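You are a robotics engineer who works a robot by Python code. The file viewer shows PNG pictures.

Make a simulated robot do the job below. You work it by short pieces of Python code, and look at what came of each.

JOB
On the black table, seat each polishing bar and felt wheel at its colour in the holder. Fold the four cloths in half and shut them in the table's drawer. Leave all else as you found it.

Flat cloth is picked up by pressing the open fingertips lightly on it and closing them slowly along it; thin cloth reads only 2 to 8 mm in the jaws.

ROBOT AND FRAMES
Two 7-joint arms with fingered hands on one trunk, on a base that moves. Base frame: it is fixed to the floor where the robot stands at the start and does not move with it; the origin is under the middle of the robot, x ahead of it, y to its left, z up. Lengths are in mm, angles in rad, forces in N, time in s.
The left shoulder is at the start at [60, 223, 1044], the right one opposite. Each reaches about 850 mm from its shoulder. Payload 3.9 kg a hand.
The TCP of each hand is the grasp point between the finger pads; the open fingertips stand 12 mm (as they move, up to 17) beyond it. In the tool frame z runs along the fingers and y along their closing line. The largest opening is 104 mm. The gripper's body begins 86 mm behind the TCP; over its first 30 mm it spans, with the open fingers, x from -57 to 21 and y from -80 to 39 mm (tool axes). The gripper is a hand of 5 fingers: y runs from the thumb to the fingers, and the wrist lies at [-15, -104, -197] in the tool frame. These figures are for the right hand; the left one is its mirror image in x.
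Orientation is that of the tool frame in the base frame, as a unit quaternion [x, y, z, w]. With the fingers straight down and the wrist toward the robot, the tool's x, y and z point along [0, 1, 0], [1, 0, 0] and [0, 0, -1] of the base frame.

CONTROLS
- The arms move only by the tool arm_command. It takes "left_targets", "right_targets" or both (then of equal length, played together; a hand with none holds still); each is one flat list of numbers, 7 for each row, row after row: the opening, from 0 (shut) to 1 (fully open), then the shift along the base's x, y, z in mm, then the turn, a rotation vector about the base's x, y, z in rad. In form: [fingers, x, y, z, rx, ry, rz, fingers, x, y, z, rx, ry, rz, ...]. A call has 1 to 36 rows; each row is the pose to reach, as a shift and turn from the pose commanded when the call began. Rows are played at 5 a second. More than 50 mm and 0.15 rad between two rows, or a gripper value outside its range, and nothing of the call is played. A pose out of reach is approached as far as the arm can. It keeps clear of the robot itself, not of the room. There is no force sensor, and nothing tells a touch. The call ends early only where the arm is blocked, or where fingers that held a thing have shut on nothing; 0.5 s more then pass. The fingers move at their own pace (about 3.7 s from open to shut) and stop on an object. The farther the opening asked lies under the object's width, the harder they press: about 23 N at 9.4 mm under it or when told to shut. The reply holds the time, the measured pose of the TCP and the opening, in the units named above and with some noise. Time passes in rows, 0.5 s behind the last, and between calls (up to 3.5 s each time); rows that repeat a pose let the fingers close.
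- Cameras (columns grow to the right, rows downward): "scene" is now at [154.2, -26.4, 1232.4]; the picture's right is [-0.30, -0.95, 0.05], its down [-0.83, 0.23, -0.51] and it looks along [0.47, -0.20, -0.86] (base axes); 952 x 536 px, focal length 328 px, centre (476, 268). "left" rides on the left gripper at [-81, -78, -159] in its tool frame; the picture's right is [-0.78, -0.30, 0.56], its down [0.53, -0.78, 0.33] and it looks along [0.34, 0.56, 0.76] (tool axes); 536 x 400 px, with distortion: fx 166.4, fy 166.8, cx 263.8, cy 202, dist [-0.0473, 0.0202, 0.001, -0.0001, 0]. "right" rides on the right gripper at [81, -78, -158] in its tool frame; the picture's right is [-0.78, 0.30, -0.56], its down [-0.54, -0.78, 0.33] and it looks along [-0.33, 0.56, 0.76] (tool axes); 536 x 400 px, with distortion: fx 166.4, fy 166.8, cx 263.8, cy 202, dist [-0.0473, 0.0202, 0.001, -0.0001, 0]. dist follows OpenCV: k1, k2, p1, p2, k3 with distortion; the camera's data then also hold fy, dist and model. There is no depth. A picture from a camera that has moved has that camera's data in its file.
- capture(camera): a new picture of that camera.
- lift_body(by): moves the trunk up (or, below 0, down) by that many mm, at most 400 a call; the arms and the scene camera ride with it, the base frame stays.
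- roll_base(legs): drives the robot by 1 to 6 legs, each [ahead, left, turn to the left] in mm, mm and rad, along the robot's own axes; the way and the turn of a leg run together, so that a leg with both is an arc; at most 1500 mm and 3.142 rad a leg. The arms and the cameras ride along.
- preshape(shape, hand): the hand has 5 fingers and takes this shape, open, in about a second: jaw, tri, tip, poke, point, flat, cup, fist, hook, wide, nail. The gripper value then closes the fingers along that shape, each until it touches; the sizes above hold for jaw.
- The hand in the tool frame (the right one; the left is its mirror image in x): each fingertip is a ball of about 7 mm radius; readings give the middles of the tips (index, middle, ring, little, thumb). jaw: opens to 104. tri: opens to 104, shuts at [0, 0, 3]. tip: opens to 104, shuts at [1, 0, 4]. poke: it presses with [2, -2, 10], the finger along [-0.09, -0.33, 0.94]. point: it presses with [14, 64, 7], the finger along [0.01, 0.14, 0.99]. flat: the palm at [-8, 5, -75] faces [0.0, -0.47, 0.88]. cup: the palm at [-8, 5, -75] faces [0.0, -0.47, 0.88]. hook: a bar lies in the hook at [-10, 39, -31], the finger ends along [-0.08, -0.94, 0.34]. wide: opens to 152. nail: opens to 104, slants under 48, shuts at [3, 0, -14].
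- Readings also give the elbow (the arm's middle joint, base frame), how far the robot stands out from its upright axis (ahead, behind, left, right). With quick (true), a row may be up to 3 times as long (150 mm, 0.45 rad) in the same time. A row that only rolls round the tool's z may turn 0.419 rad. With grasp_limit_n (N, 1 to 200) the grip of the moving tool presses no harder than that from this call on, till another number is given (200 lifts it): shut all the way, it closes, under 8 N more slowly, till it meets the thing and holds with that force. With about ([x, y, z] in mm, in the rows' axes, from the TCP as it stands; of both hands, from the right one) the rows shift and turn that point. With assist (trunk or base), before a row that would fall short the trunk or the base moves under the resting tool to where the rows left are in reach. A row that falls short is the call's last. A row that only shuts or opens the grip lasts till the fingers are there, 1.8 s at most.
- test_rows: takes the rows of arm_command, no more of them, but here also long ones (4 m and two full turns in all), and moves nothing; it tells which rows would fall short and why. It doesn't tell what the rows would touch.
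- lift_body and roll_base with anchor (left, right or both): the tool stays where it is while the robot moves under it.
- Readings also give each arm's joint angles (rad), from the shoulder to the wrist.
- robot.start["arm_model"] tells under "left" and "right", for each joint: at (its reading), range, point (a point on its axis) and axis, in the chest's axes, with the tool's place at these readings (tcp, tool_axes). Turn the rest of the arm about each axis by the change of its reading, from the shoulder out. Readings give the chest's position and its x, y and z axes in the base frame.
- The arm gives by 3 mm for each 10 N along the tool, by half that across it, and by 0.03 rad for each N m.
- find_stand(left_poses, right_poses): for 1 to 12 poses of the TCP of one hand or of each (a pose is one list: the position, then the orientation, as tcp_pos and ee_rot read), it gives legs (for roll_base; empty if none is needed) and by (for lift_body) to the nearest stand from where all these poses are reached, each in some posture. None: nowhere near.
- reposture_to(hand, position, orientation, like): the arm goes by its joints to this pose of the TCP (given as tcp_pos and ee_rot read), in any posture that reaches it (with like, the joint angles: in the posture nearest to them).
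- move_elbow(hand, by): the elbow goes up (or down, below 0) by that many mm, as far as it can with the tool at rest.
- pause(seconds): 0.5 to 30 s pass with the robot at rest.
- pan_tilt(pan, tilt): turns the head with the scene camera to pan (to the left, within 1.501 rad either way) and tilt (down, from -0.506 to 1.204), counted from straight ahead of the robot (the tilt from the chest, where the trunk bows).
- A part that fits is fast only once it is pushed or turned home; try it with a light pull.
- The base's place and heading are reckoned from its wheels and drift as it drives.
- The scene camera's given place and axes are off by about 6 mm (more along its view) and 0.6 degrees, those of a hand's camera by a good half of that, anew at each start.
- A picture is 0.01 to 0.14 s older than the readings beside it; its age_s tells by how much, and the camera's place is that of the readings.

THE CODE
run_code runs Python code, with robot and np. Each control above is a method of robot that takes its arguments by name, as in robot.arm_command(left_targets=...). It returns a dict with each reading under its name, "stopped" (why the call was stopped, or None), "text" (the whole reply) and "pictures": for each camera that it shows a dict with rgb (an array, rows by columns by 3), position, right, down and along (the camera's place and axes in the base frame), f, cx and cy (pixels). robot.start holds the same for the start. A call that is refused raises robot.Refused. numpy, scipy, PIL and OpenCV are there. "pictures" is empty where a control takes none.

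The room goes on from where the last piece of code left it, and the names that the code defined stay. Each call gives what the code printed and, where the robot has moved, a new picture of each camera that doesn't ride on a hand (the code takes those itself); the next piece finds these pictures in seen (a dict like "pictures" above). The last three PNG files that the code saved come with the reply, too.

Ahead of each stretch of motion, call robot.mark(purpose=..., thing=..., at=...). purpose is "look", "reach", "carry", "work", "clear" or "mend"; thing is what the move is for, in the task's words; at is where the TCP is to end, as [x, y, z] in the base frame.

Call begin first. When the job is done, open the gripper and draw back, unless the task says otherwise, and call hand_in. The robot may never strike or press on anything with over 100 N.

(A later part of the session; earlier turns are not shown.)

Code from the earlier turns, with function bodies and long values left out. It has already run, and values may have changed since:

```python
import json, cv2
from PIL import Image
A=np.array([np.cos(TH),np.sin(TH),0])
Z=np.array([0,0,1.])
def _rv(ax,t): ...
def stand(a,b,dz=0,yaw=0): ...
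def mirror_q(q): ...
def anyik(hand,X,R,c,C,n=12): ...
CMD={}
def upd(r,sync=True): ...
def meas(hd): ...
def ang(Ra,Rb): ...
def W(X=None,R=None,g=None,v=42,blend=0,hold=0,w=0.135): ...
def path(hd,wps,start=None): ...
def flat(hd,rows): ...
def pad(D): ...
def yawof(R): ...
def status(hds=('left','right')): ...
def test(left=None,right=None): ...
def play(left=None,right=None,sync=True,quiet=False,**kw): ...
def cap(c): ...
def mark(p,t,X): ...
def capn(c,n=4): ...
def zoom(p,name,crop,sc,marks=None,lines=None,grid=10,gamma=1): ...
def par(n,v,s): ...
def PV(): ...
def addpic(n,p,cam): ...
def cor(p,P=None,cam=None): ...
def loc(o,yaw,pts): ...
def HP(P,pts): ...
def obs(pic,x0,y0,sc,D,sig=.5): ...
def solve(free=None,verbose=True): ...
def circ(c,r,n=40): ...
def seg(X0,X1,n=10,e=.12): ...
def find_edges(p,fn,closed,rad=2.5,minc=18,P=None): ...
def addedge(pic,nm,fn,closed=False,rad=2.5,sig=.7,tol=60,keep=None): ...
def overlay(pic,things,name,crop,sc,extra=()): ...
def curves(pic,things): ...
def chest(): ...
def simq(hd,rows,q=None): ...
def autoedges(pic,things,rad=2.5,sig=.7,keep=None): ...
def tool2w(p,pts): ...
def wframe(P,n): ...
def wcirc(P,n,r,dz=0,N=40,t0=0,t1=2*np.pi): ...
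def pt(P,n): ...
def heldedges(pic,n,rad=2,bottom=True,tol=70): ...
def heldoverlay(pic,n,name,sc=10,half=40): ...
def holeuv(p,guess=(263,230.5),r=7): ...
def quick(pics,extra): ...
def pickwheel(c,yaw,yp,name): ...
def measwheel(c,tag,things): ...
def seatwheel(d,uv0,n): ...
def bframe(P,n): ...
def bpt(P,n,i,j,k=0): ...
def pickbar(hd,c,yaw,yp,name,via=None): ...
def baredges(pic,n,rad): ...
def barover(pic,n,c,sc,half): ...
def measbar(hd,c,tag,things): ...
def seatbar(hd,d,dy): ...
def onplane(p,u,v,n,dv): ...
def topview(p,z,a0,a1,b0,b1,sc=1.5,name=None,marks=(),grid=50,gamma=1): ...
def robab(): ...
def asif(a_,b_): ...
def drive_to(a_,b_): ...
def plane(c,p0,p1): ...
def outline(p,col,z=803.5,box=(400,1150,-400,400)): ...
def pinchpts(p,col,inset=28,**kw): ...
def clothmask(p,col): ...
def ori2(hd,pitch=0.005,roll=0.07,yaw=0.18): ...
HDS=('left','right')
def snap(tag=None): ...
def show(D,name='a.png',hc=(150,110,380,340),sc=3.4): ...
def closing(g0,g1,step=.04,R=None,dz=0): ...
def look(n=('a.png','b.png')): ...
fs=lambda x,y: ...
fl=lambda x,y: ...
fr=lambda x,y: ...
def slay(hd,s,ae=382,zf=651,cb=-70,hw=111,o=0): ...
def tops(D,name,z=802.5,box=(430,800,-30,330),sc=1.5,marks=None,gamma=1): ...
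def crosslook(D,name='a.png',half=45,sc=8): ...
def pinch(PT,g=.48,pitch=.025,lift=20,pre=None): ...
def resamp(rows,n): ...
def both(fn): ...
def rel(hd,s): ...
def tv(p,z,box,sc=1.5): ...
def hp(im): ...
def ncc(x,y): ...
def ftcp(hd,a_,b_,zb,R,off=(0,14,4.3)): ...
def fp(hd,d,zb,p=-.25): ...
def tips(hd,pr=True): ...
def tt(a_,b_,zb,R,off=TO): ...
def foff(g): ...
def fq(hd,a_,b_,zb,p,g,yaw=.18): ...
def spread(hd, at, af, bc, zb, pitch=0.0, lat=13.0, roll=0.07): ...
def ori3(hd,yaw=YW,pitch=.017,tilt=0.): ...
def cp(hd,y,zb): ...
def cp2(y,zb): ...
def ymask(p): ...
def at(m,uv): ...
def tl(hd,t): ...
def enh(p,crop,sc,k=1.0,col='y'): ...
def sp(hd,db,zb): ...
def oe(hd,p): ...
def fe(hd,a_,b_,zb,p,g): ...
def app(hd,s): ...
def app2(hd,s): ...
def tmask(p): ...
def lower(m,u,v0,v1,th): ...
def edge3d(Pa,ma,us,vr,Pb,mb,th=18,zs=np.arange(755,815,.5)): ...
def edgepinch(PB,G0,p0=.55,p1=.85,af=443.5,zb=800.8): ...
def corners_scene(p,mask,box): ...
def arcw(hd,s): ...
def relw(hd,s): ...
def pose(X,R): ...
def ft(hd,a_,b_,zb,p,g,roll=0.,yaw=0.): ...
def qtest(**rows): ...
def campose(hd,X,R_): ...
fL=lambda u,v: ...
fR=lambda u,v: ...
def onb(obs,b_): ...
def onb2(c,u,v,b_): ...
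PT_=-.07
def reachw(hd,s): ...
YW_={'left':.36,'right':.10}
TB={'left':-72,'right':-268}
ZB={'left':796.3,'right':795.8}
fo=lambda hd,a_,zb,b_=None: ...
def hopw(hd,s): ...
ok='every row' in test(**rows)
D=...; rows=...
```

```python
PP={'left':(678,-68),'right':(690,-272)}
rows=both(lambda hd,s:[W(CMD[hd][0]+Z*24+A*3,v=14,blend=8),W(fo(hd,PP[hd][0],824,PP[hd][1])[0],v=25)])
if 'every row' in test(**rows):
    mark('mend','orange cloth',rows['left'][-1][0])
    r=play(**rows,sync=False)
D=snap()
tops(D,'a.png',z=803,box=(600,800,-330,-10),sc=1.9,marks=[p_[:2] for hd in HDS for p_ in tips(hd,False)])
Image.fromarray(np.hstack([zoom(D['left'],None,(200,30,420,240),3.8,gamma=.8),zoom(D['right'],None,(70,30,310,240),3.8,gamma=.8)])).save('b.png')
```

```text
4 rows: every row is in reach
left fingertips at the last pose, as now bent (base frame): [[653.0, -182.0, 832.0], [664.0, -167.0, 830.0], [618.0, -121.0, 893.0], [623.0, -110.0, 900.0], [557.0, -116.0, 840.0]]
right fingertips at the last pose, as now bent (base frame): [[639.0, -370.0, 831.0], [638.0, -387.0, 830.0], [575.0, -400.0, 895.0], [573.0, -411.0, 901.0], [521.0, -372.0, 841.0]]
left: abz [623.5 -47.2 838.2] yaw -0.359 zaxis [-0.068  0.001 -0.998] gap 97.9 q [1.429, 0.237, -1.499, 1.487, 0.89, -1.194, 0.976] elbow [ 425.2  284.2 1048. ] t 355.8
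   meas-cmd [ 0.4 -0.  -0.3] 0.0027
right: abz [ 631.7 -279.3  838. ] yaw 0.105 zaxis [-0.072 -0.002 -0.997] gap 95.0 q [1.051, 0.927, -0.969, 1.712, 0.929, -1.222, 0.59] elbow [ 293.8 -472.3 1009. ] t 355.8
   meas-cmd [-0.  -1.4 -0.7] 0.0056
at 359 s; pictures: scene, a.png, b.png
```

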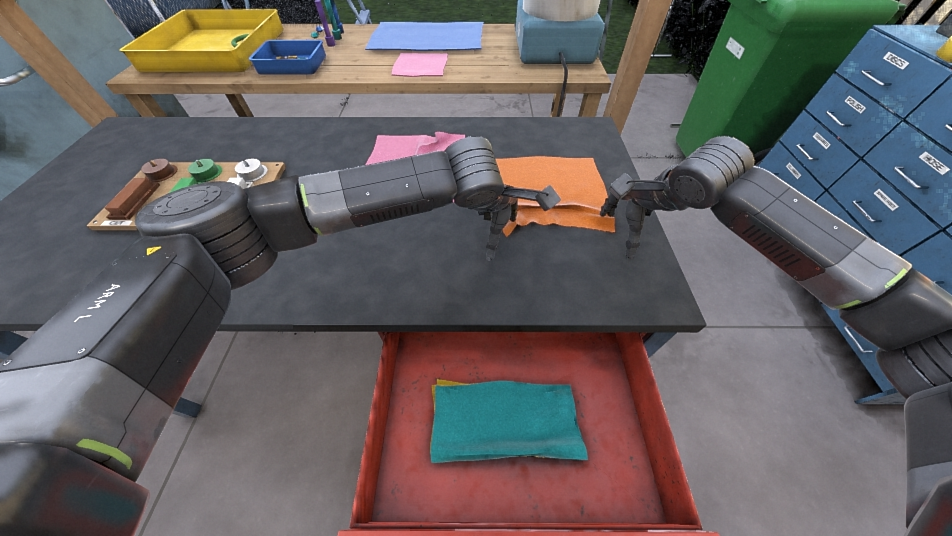

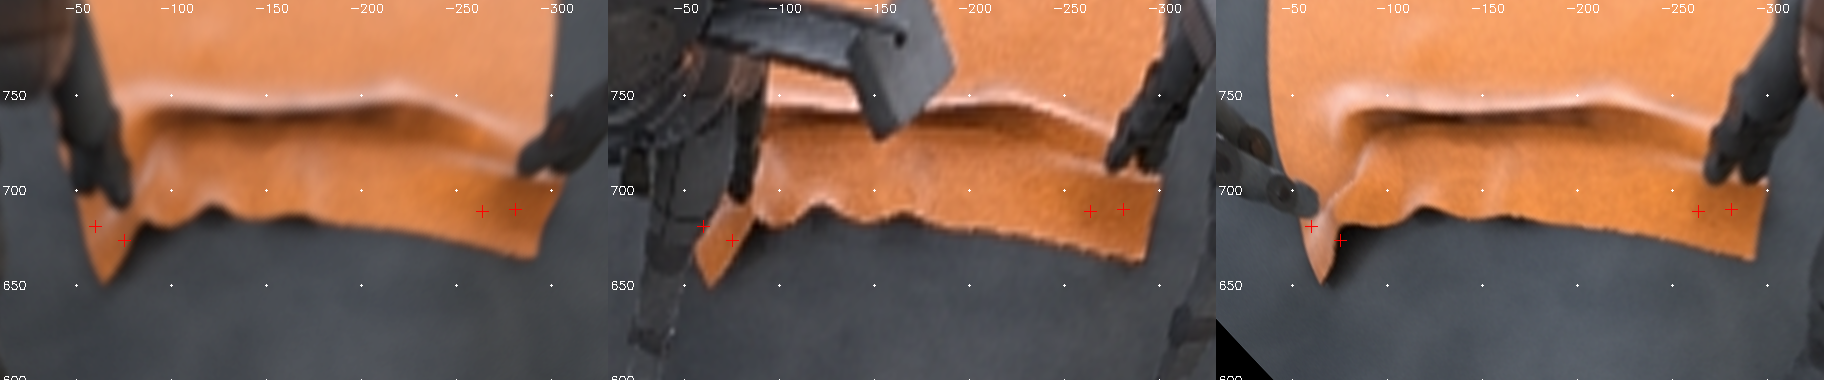

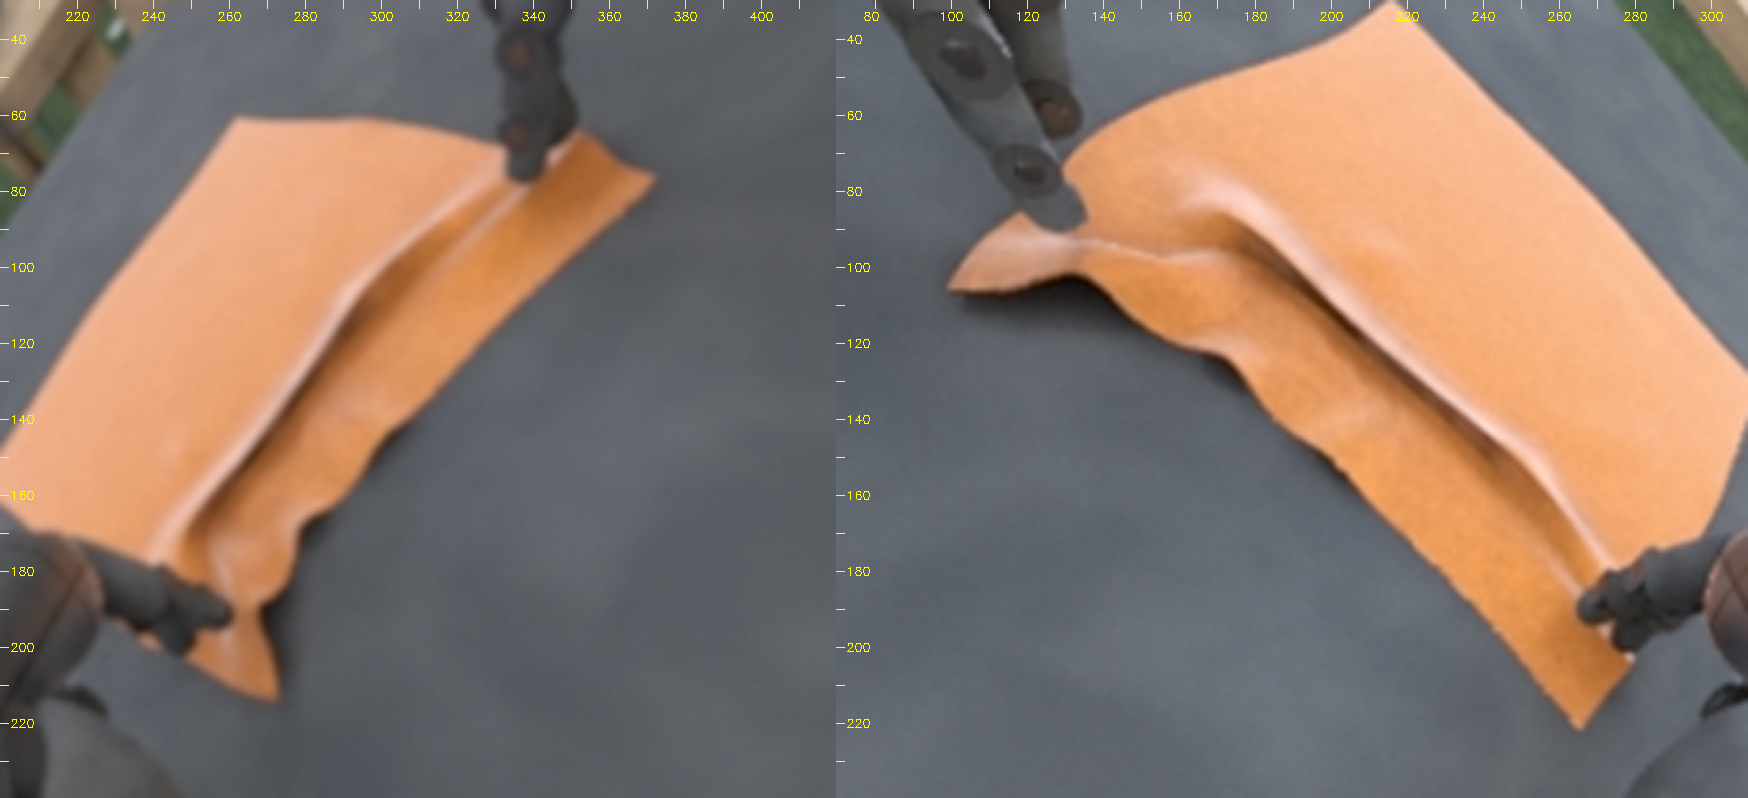

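```python
PP={'left':(680,-67),'right':(692,-272)};PE={'left':-50,'right':-277}
rows=both(lambda hd,s:[W(fo(hd,PP[hd][0],808,PP[hd][1])[0],v=10,blend=1),W(fo(hd,PP[hd][0],ZB[hd],PP[hd][1])[0],v=6)])
r2={hd:path(hd,[W(fo(hd,645,ZB[hd],PE[hd])[0],v=7,blend=8),W(fo(hd,590,ZB[hd],PE[hd])[0],v=10)],start=rows[hd][-1]) for hd in HDS}
n=max(map(len,r2.values()));rows={hd:rows[hd]+resamp(r2[hd],n) for hd in HDS}
if 'every row' in test(**rows):
    mark('carry','orange cloth',rows['left'][-1][0])
    r=play(**rows,sync=False)
D=snap()
tops(D,'a.png',z=803,box=(520,900,-330,-10),sc=1.9,marks=[p_[:2] for hd in HDS for p_ in tips(hd)])
```

```text
17 rows: every row is in reach
left fingertips at the last pose, as now bent (base frame): [[569.0, -150.0, 804.0], [580.0, -135.0, 803.0], [534.0, -89.0, 865.0], [539.0, -79.0, 872.0], [473.0, -85.0, 812.0]]
right fingertips at the last pose, as now bent (base frame): [[539.0, -359.0, 803.0], [537.0, -376.0, 802.0], [476.0, -389.0, 866.0], [473.0, -400.0, 872.0], [421.0, -361.0, 813.0]]
left: abz [539.2 -29.6 814.9] yaw -0.357 zaxis [-0.047 -0.005 -0.999] gap 97.6 q [1.361, 0.358, -1.564, 1.85, 0.721, -1.297, 1.222] elbow [ 410.9  322.5 1028. ] t 365.3
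   meas-cmd [ 4.  -0.4  4.1] 0.0234
right: abz [ 535.6 -283.8  814.7] yaw 0.105 zaxis [-0.047  0.001 -0.999] gap 95.4 q [0.855, 1.175, -0.974, 2.077, 0.827, -1.126, 0.813] elbow [ 220.9 -516.4 1025. ] t 365.3
   meas-cmd [ 3.9 -1.   4.2] 0.0233
left tool [[-8.9, 56.8, 3.3], [8.1, 58.4, 4.7], [0.2, -59.0, 1.9]] abz [[589.1, -57.8, 809.4], [596.4, -42.5, 807.5], [483.9, -8.8, 815.5]] err [ 4.  -0.4  4.1]
right tool [[9.3, 58.5, 3.1], [-8.7, 58.7, 3.9], [0.2, -59.0, 1.6]] abz [[592.6, -268.5, 808.9], [594.6, -286.4, 808.0], [476.8, -289.8, 815.9]] err [ 3.9 -1.   4.2]
at 369 s; pictures: scene, a.png
```

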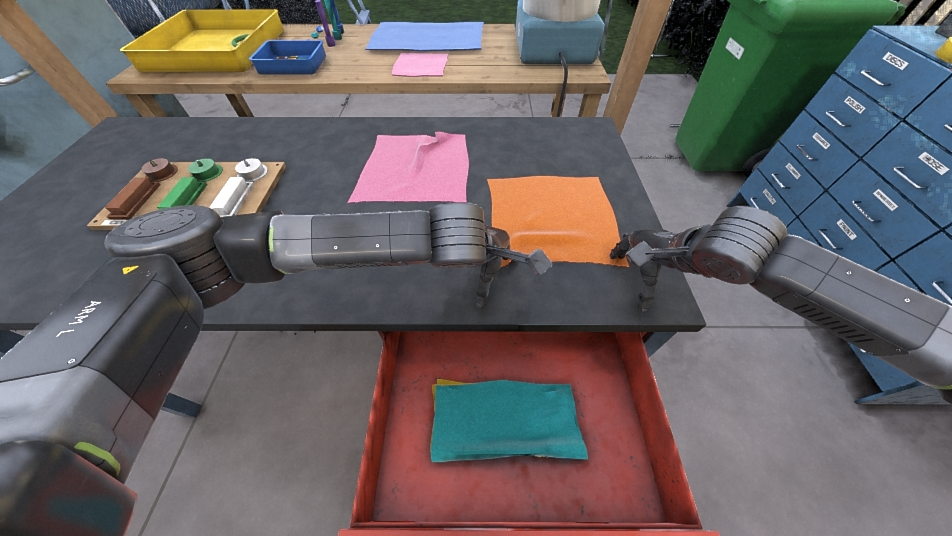

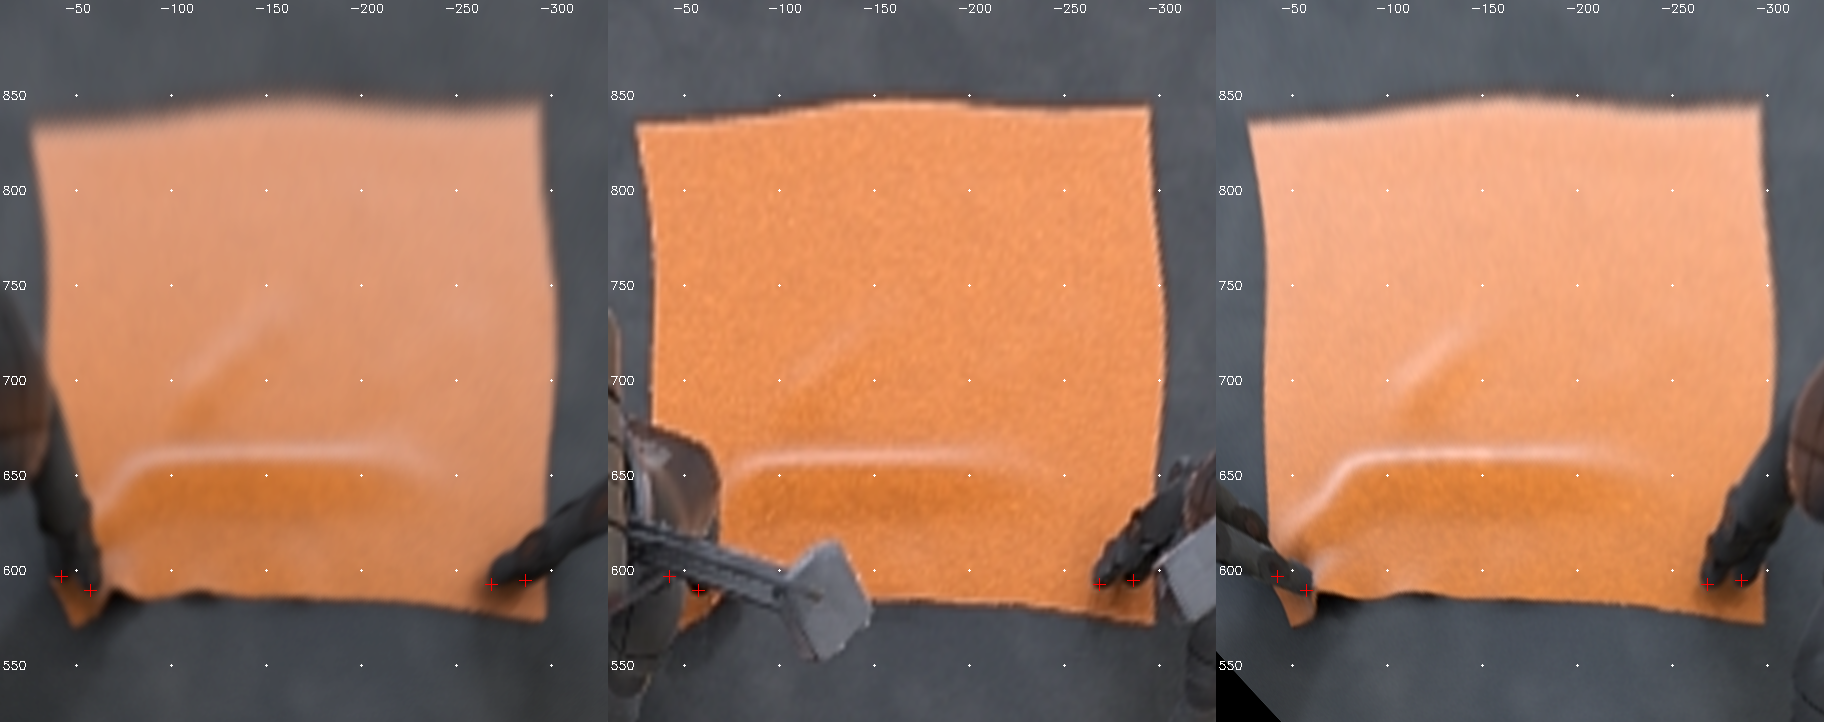

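```python
PE={'left':-38,'right':-278}
rows=both(lambda hd,s:[W(fo(hd,550,ZB[hd],PE[hd])[0],v=10,blend=8),W(fo(hd,455,ZB[hd],PE[hd])[0],v=12)])
if 'every row' in test(**rows):
    mark('carry','orange cloth',rows['left'][-1][0])
    r=play(**rows,sync=False)
D=snap()
tops(D,'a.png',z=803,box=(390,770,-330,10),sc=1.8,marks=[p_[:2] for hd in HDS for p_ in tips(hd)])
topview(D['scene'],803,700,1100,-30,330,sc=2,name='b.png')
```

```text
13 rows: every row is in reach
left fingertips at the last pose, as now bent (base frame): [[438.0, -117.0, 804.0], [448.0, -102.0, 803.0], [403.0, -56.0, 865.0], [407.0, -45.0, 872.0], [342.0, -51.0, 812.0]]
right fingertips at the last pose, as now bent (base frame): [[406.0, -338.0, 803.0], [405.0, -356.0, 802.0], [342.0, -369.0, 866.0], [340.0, -380.0, 872.0], [288.0, -340.0, 813.0]]
left: abz [403.8 -18.8 814.9] yaw -0.359 zaxis [-0.048 -0.008 -0.999] gap 97.9 q [1.276, 0.372, -1.642, 2.274, 0.562, -1.59, 1.518] elbow [ 400.1  326.8 1003. ] t 374.2
   meas-cmd [ 3.7 -1.6  4.1] 0.0237
right: abz [ 400.3 -283.6  814.6] yaw 0.109 zaxis [-0.047  0.001 -0.999] gap 95.4 q [0.62, 1.529, -1.014, 2.505, 0.6, -1.0, 1.143] elbow [ 138.9 -547.9 1099. ] t 374.2
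   meas-cmd [3.6 0.3 4.1] 0.0245
left tool [[-8.9, 56.8, 3.3], [9.2, 59.1, 3.9], [0.2, -59.0, 1.9]] abz [[453.7, -47.1, 809.4], [462.2, -31.0, 808.3], [348.6, 2.1, 815.5]] err [ 3.7 -1.6  4.1]
right tool [[9.3, 58.5, 3.1], [-9.4, 59.8, 3.9], [0.2, -59.0, 1.6]] abz [[457.2, -268.0, 808.8], [460.5, -286.4, 807.9], [341.6, -289.8, 815.8]] err [3.6 0.3 4.1]
at 378 s; pictures: scene, a.png, b.png
```

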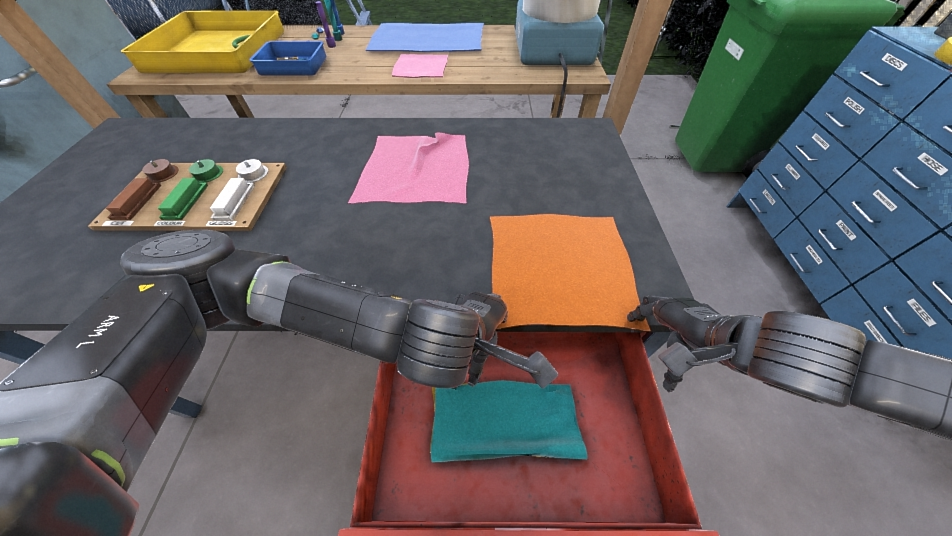

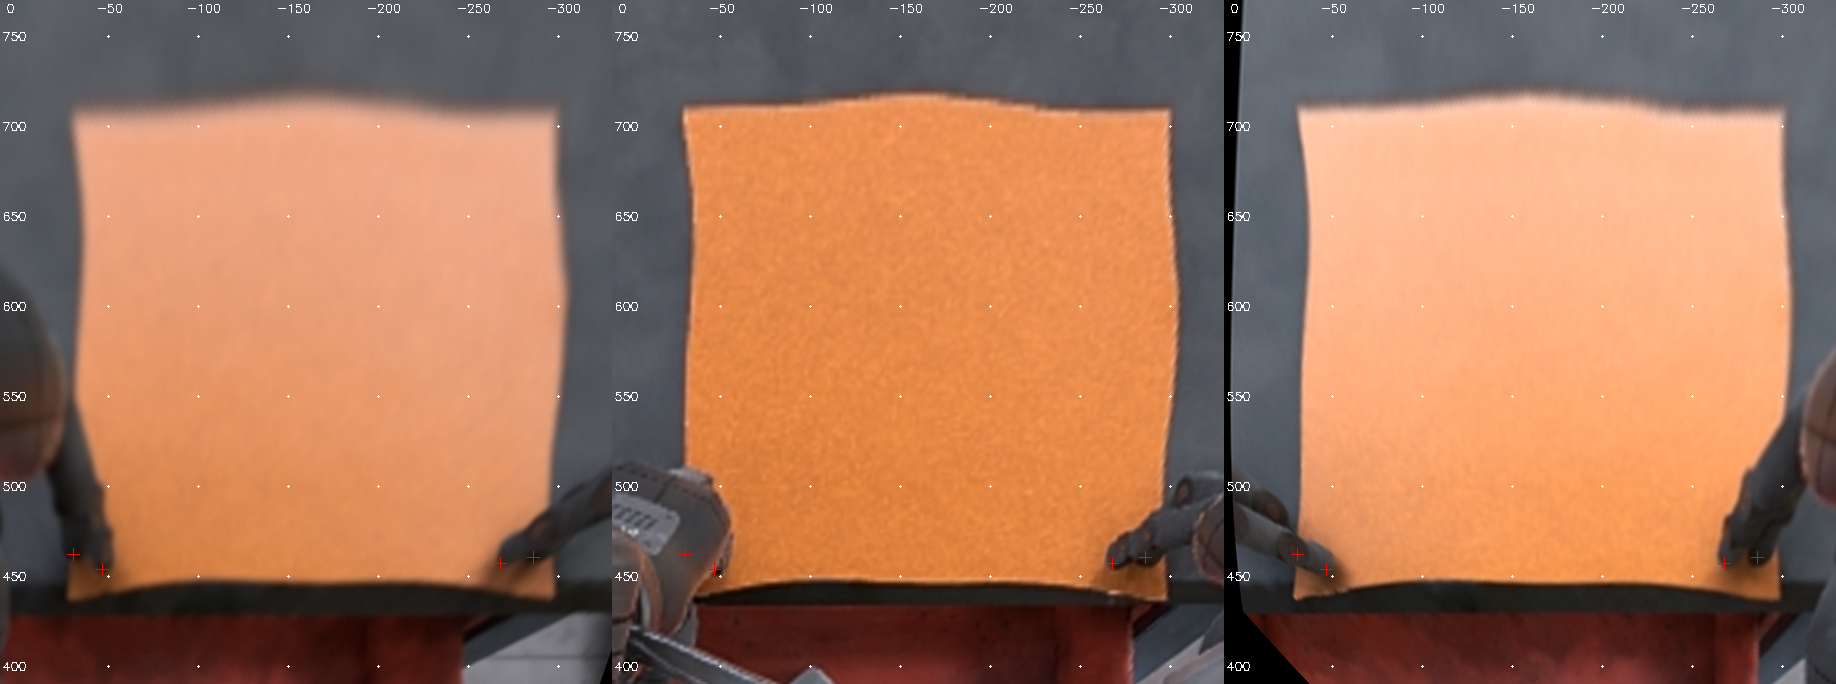

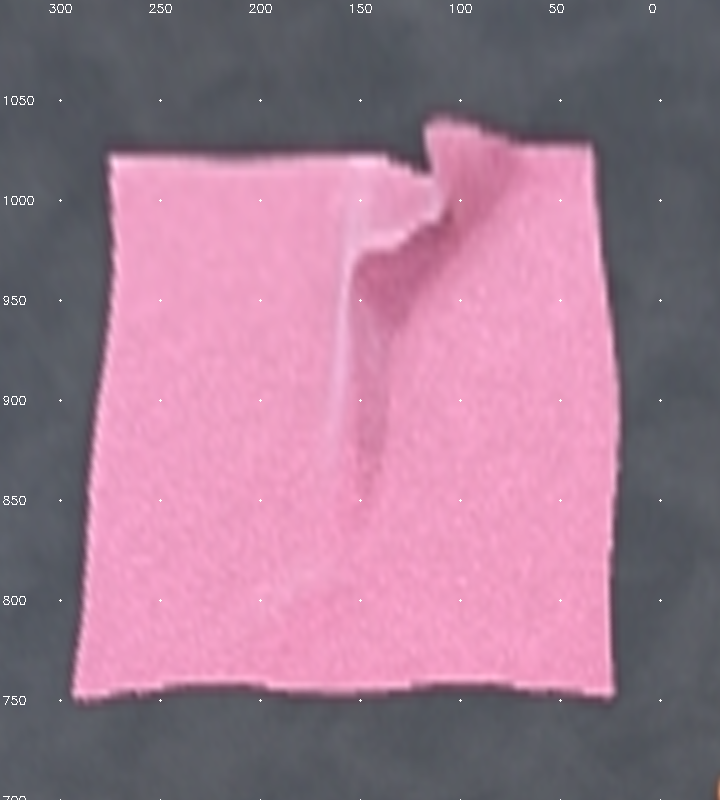

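```python
YW_={'left':.10,'right':.34};TB={'left':268,'right':46}
def hopw(hd,s):
    X0,R0_=CMD[hd]
    return [W(X0+Z*34+A*6,v=17,blend=14),W(*fo(hd,772,830),v=46,blend=18),W(fo(hd,779,807)[0],v=15,blend=2),W(fo(hd,779,ZB[hd])[0],v=6)]
rows=both(hopw)
camgap=lambda rows:min(np.linalg.norm((l[0]+l[1]@np.array([-81,-78,-159]))-(r_[0]+r_[1]@np.array([81,-78,-158]))) for l,r_ in zip(rows['left'],rows['right']))
print(camgap(rows))
if 'every row' in test(**rows):
    mark('reach','pink cloth',rows['left'][-1][0])
    r=play(**rows,sync=False)
    if not r['stopped']:
        PE={'left':270,'right':44}
        rows=both(lambda hd,s:[W(fo(hd,755,ZB[hd])[0],v=7,blend=4),W(fo(hd,690,ZB[hd],PE[hd])[0],v=11)])
        mark('carry','pink cloth',fo('left',600,ZB['left'])[0])
        r=play(**rows,sync=False)
D=snap()
tops(D,'a.png',z=803,box=(620,1020,-10,330),sc=1.8,marks=[p_[:2] for hd in HDS for p_ in tips(hd)])
```

```text
124.95864643501841
15 rows: every row is in reach
left fingertips at the last pose, as now bent (base frame): [[808.0, 133.0, 804.0], [814.0, 150.0, 803.0], [759.0, 181.0, 866.0], [760.0, 192.0, 873.0], [699.0, 171.0, 813.0]]
right fingertips at the last pose, as now bent (base frame): [[775.0, -70.0, 803.0], [778.0, -88.0, 802.0], [721.0, -116.0, 866.0], [721.0, -127.0, 872.0], [661.0, -100.0, 813.0]]
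left: abz [722.5 274.3 815.2] yaw -0.102 zaxis [-0.054 -0.004 -0.999] gap 96.8 q [1.391, 0.728, -1.443, 1.248, 1.126, -0.923, 0.518] elbow [ 359.3  429.6 1055. ] t 383.4
   meas-cmd [1.8 0.4 4.2] 0.017
right: abz [724.3  28.  814.2] yaw 0.339 zaxis [-0.058 -0.    -0.998] gap 94.3 q [1.25, 0.072, -1.114, 0.984, 0.74, -1.133, 0.508] elbow [ 418.2 -225.4  998. ] t 383.4
   meas-cmd [0.5 1.7 3.9] 0.0118
left: abz [635.6 276.2 815.2] yaw -0.106 zaxis [-0.049 -0.006 -0.999] gap 97.9 q [1.325, 0.965, -1.435, 1.686, 0.977, -0.977, 0.752] elbow [ 301.8  484.2 1057. ] t 386.3
   meas-cmd [3.9 0.3 4.2] 0.0222
right: abz [638.1  26.2 814.5] yaw 0.339 zaxis [-0.049  0.004 -0.999] gap 95.4 q [1.138, 0.239, -1.157, 1.477, 0.639, -1.311, 0.763] elbow [ 397.5 -279.3  968. ] t 386.3
   meas-cmd [3.3 1.9 4.2] 0.0213
left tool [[-8.9, 56.8, 3.3], [7.7, 58.8, 3.4], [0.2, -59.0, 1.9]] abz [[690.9, 261.3, 809.2], [694.6, 277.6, 808.9], [576.9, 282.6, 816.2]] err [3.9 0.3 4.2]
right tool [[9.3, 58.5, 3.1], [-8.2, 60.2, 4.3], [0.2, -59.0, 1.6]] abz [[689.9, 54.4, 808.9], [697.3, 38.5, 807.3], [582.3, 6.8, 815.6]] err [3.3 1.9 4.2]
at 390 s; pictures: scene, a.png
```

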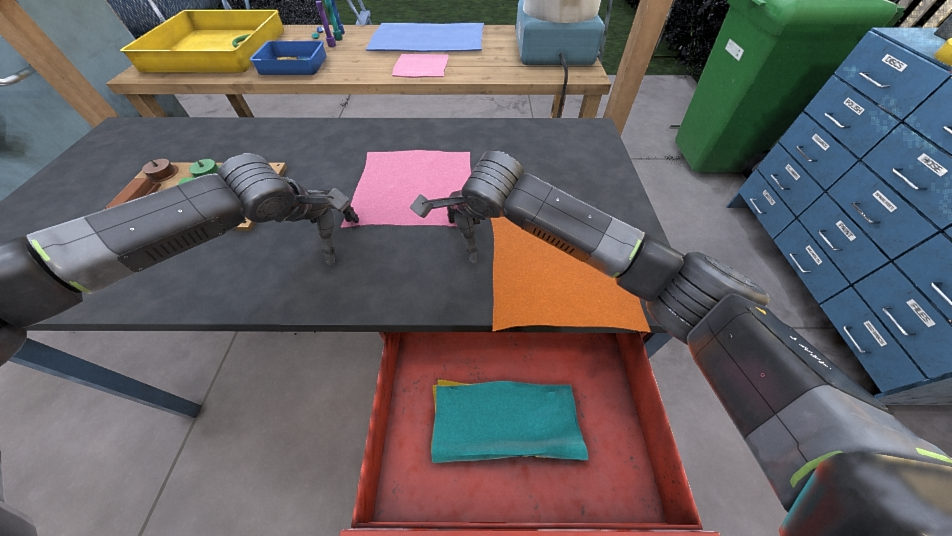

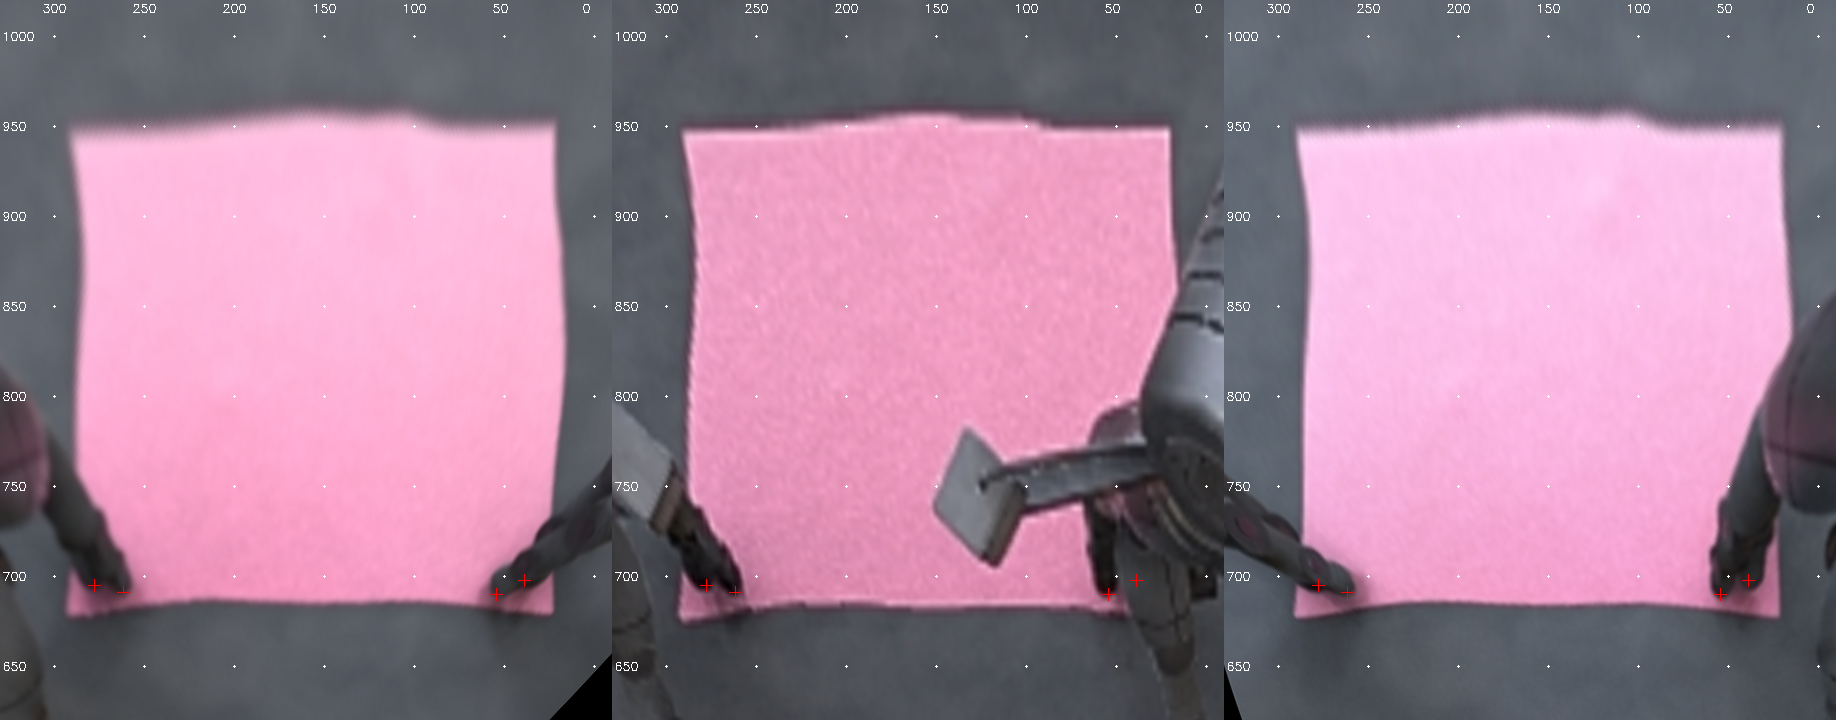

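```python
rows=both(lambda hd,s:[W(fo(hd,615,ZB[hd],PE[hd])[0],v=10),W(fo(hd,617,832,PE[hd])[0],v=13)])
if 'every row' in test(**rows):
    mark('carry','pink cloth',rows['left'][-1][0])
    r=play(**rows,sync=False)
    if not r['stopped']:
        mark('reach','orange cloth',fe('left',462,-50,794,.55,.7)[0])
        r=drive_to(-97,0);status()
D=snap()
topview(D['scene'],803,390,950,-380,380,sc=1.6,name='a.png')
for col in 'po':
    P=outline(D['scene'],col)
    cs=[P[np.argmax(sa*P[:,0]+sb*P[:,1])] for sa,sb in((-1,1),(-1,-1),(1,1),(1,-1))]
    print(col,np.array(cs).tolist(),P.mean(0).round())
tops(D,'b.png',z=802,box=(390,520,-340,20),sc=1.7,marks=[])
```

```text
11 rows: every row is in reach
left fingertips at the last pose, as now bent (base frame): [[648.0, 160.0, 840.0], [655.0, 176.0, 838.0], [599.0, 209.0, 902.0], [601.0, 220.0, 909.0], [539.0, 199.0, 848.0]]
right fingertips at the last pose, as now bent (base frame): [[615.0, -46.0, 839.0], [618.0, -64.0, 838.0], [560.0, -92.0, 902.0], [561.0, -103.0, 908.0], [501.0, -76.0, 849.0]]
left: abz [559.2 276.7 846. ] yaw -0.102 zaxis [-0.071 -0.002 -0.998] gap 97.6 q [1.347, 1.143, -1.428, 2.005, 0.97, -1.089, 0.876] elbow [ 256.3  515.3 1077. ] t 395.5
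   meas-cmd [ 0.5  0.8 -0.7] 0.0026
right: abz [562.9  23.9 846. ] yaw 0.338 zaxis [-0.071 -0.002 -0.997] gap 95.0 q [1.115, 0.307, -1.15, 1.799, 0.641, -1.527, 0.915] elbow [ 389.8 -300.8  964. ] t 395.5
   meas-cmd [ 1.1 -0.4 -0.5] 0.0038
None [-96.    2.3   0. ] [-94.4, 17.5, -0.158]
left: abz [383.7 277.8 847. ] yaw -0.099 zaxis [-0.069 -0.004 -0.998] gap 97.6 q [1.349, 1.143, -1.428, 2.005, 0.97, -1.091, 0.876] elbow [  80.9  516.4 1077. ] t 397.8
right: abz [387.7  25.2 846.7] yaw 0.342 zaxis [-0.068 -0.001 -0.998] gap 95.0 q [1.115, 0.307, -1.15, 1.803, 0.641, -1.527, 0.915] elbow [ 216.6 -300.4  964. ] t 397.8
p [[597.0, 293.0], [598.0, 24.0], [867.0, 291.0], [874.0, 27.0]] [739. 155.]
o [[636.0, -130.0], [523.0, -297.0], [712.0, -99.0], [708.0, -297.0]] [ 642. -223.]
at 401 s; pictures: scene, a.png, b.png
```

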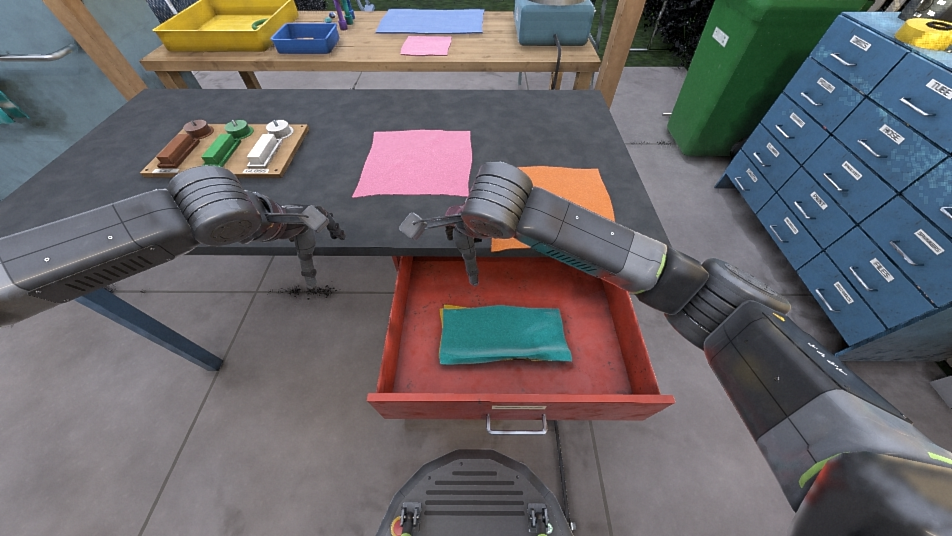

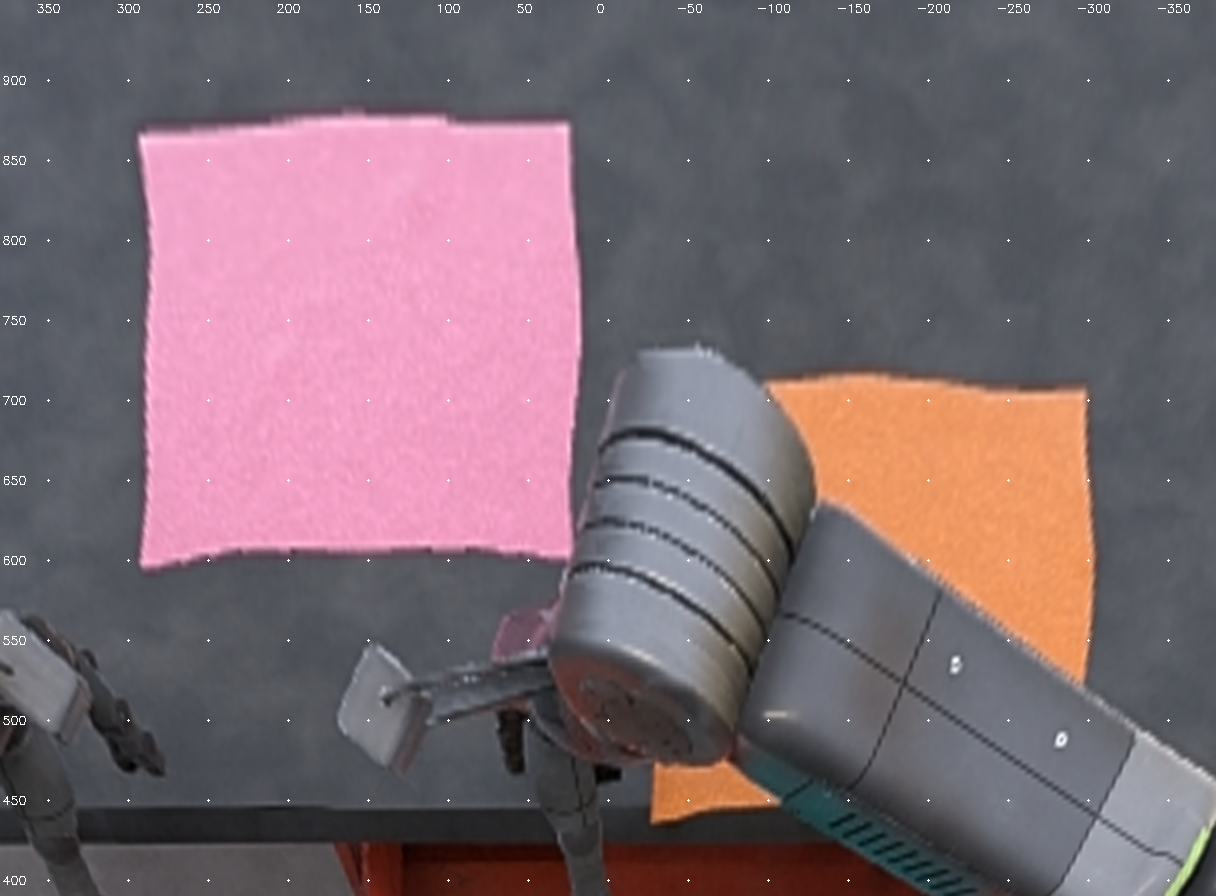

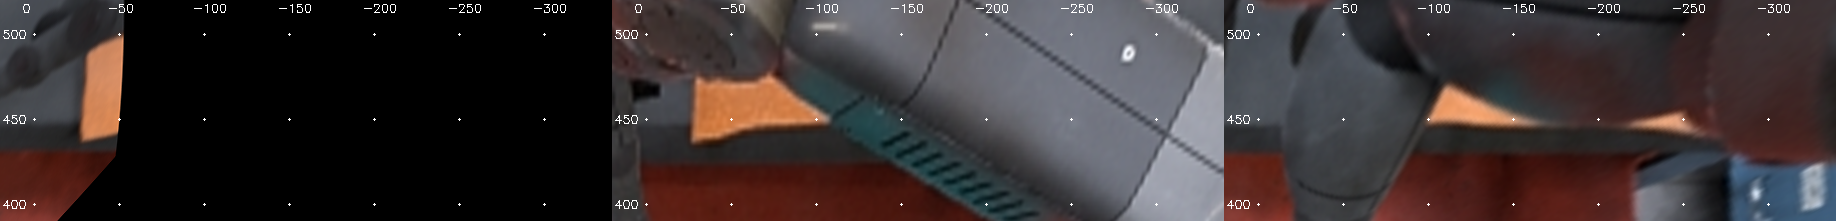

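```python
PB={'left':-50,'right':-274};G0={'left':.58,'right':.58};ZB={'left':795.3,'right':794.8}
def toow(hd,s):
    f=lambda a_,z_:fe(hd,a_,PB[hd],z_,.55,G0[hd])
    return [W(*f(464,832),G0[hd],v=44,blend=14),W(f(464,808)[0],v=14,blend=1),W(f(464,ZB[hd])[0],v=6),W(f(445,ZB[hd])[0],v=5)]
rows=both(toow);print(camgap(rows))
ep=edgepinch(PB,G0)
if 'every row' in test(**{hd:rows[hd]+ep[hd] for hd in HDS}):
    mark('reach','orange cloth',rows['left'][-1][0])
    r=play(**rows,sync=False)
D=snap()
tops(D,'a.png',z=802,box=(380,560,-340,20),sc=1.7,marks=[p_[:2] for hd in HDS for p_ in tips(hd)])
crosslook(D,'b.png',sc=7)
```

```text
127.57091365204235
31 rows: every row is in reach
left fingertips at the last pose, as now bent (base frame): [[459.0, -138.0, 848.0], [467.0, -122.0, 848.0], [388.0, -79.0, 836.0], [386.0, -66.0, 839.0], [389.0, -108.0, 760.0]]
right fingertips at the last pose, as now bent (base frame): [[429.0, -333.0, 849.0], [430.0, -351.0, 848.0], [341.0, -367.0, 837.0], [335.0, -378.0, 839.0], [350.0, -339.0, 761.0]]
left: abz [414.  -48.5 790.3] yaw -0.086 zaxis [ 0.529 -0.142 -0.837] gap 63.4 q [1.019, 0.293, -1.597, 1.789, -0.298, -1.34, 1.644] elbow [192.4 302.4 930. ] t 407.2
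   meas-cmd [ 2.2 -1.9  4. ] 0.0151
right: abz [ 414.7 -278.6  789.5] yaw 0.094 zaxis [ 0.524  0.144 -0.84 ] gap 62.6 q [0.319, 1.115, -0.737, 1.988, -0.262, -0.536, 1.461] elbow [  -8.2 -508.8  972. ] t 407.2
   meas-cmd [ 2.9 -1.2  3.7] 0.0087
left tool [[-9.0, 36.4, 3.6], [9.4, 40.8, 5.4], [-0.2, -38.7, 3.3]] abz [[445.1, -60.5, 807.7], [452.3, -42.9, 807.1], [383.3, -46.4, 766.6]] err [ 2.2 -1.9  4. ]
right tool [[8.9, 37.2, 4.0], [-9.1, 40.7, 3.0], [-0.8, -38.4, 2.1]] abz [[446.7, -266.3, 806.8], [451.7, -283.9, 808.1], [383.6, -282.1, 767.0]] err [ 2.9 -1.2  3.7]
at 407 s; pictures: scene, a.png, b.png
```

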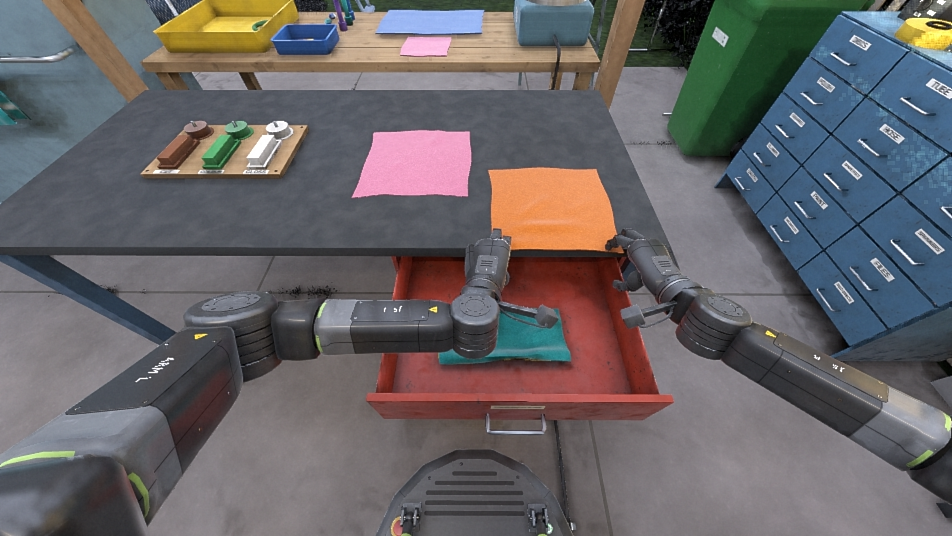

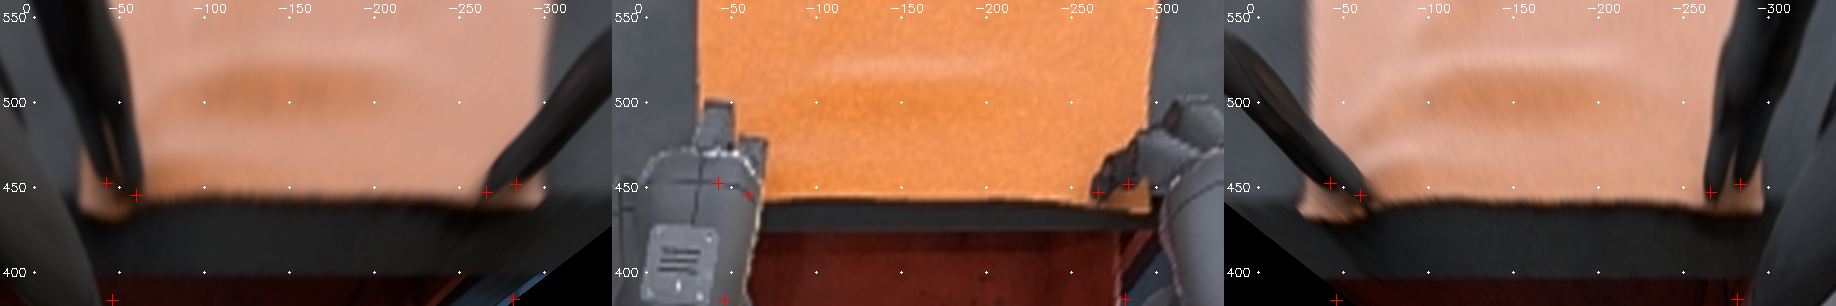

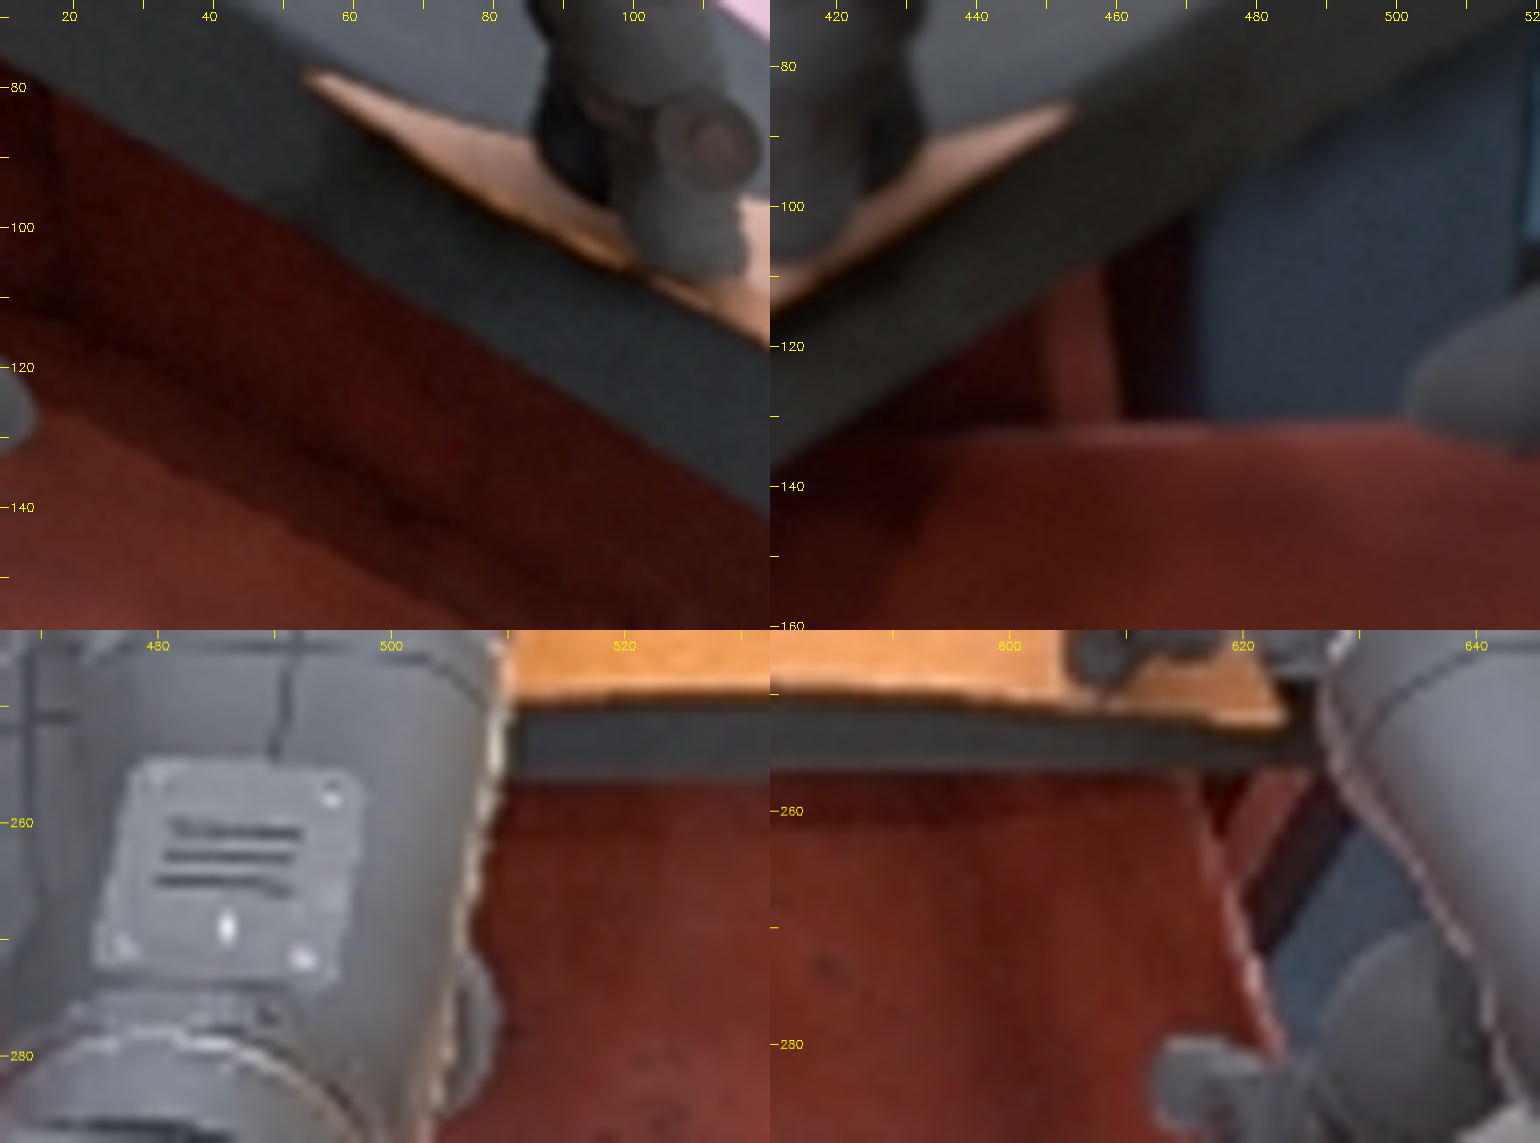

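```python
ZB={'left':794.5,'right':794.0}
def rew(hd,s):
    f=lambda a_,z_:fe(hd,a_,PB[hd],z_,.55,G0[hd])[0]
    return [W(f(449,815),v=12,blend=5),W(f(478,814),v=20,blend=5),W(f(478,ZB[hd]),v=8),W(f(452,ZB[hd]),v=5)]
rows=both(rew)
if 'every row' in test(**rows):
    mark('mend','orange cloth',rows['left'][-1][0])
    r=play(**rows,sync=False)
D=snap()
tops(D,'a.png',z=802,box=(380,560,-340,20),sc=1.7,marks=[p_[:2] for hd in HDS for p_ in tips(hd)])
crosslook(D,'b.png',sc=7)
```

```text
12 rows: every row is in reach
left fingertips at the last pose, as now bent (base frame): [[436.0, -130.0, 802.0], [444.0, -114.0, 802.0], [381.0, -75.0, 826.0], [379.0, -63.0, 830.0], [377.0, -105.0, 763.0]]
right fingertips at the last pose, as now bent (base frame): [[403.0, -333.0, 802.0], [406.0, -351.0, 802.0], [334.0, -368.0, 826.0], [329.0, -380.0, 830.0], [339.0, -338.0, 762.0]]
left: abz [422.  -48.  790.2] yaw -0.087 zaxis [ 0.529 -0.14  -0.837] gap 61.2 q [1.018, 0.291, -1.581, 1.765, -0.295, -1.316, 1.635] elbow [191.4 302.3 930. ] t 410.2
   meas-cmd [ 3.2 -1.4  4.7] 0.0143
right: abz [ 421.7 -279.1  789.9] yaw 0.094 zaxis [ 0.525  0.143 -0.839] gap 61.6 q [0.347, 1.103, -0.75, 1.967, -0.248, -0.531, 1.447] elbow [  -3.4 -507.   970. ] t 410.2
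   meas-cmd [ 2.9 -1.7  4.9] 0.0096
left tool [[-9.0, 35.6, 3.2], [7.3, 39.5, 4.0], [-0.2, -38.7, 3.3]] abz [[452.3, -59.9, 807.5], [458.2, -44.2, 807.7], [391.3, -45.8, 766.5]] err [ 3.2 -1.4  4.7]
right tool [[9.2, 36.0, 3.8], [-8.0, 38.6, 4.2], [-0.8, -38.4, 2.1]] abz [[452.5, -266.6, 806.8], [457.4, -283.3, 806.5], [390.6, -282.6, 767.4]] err [ 2.9 -1.7  4.9]
at 411 s; pictures: scene, a.png, b.png
```

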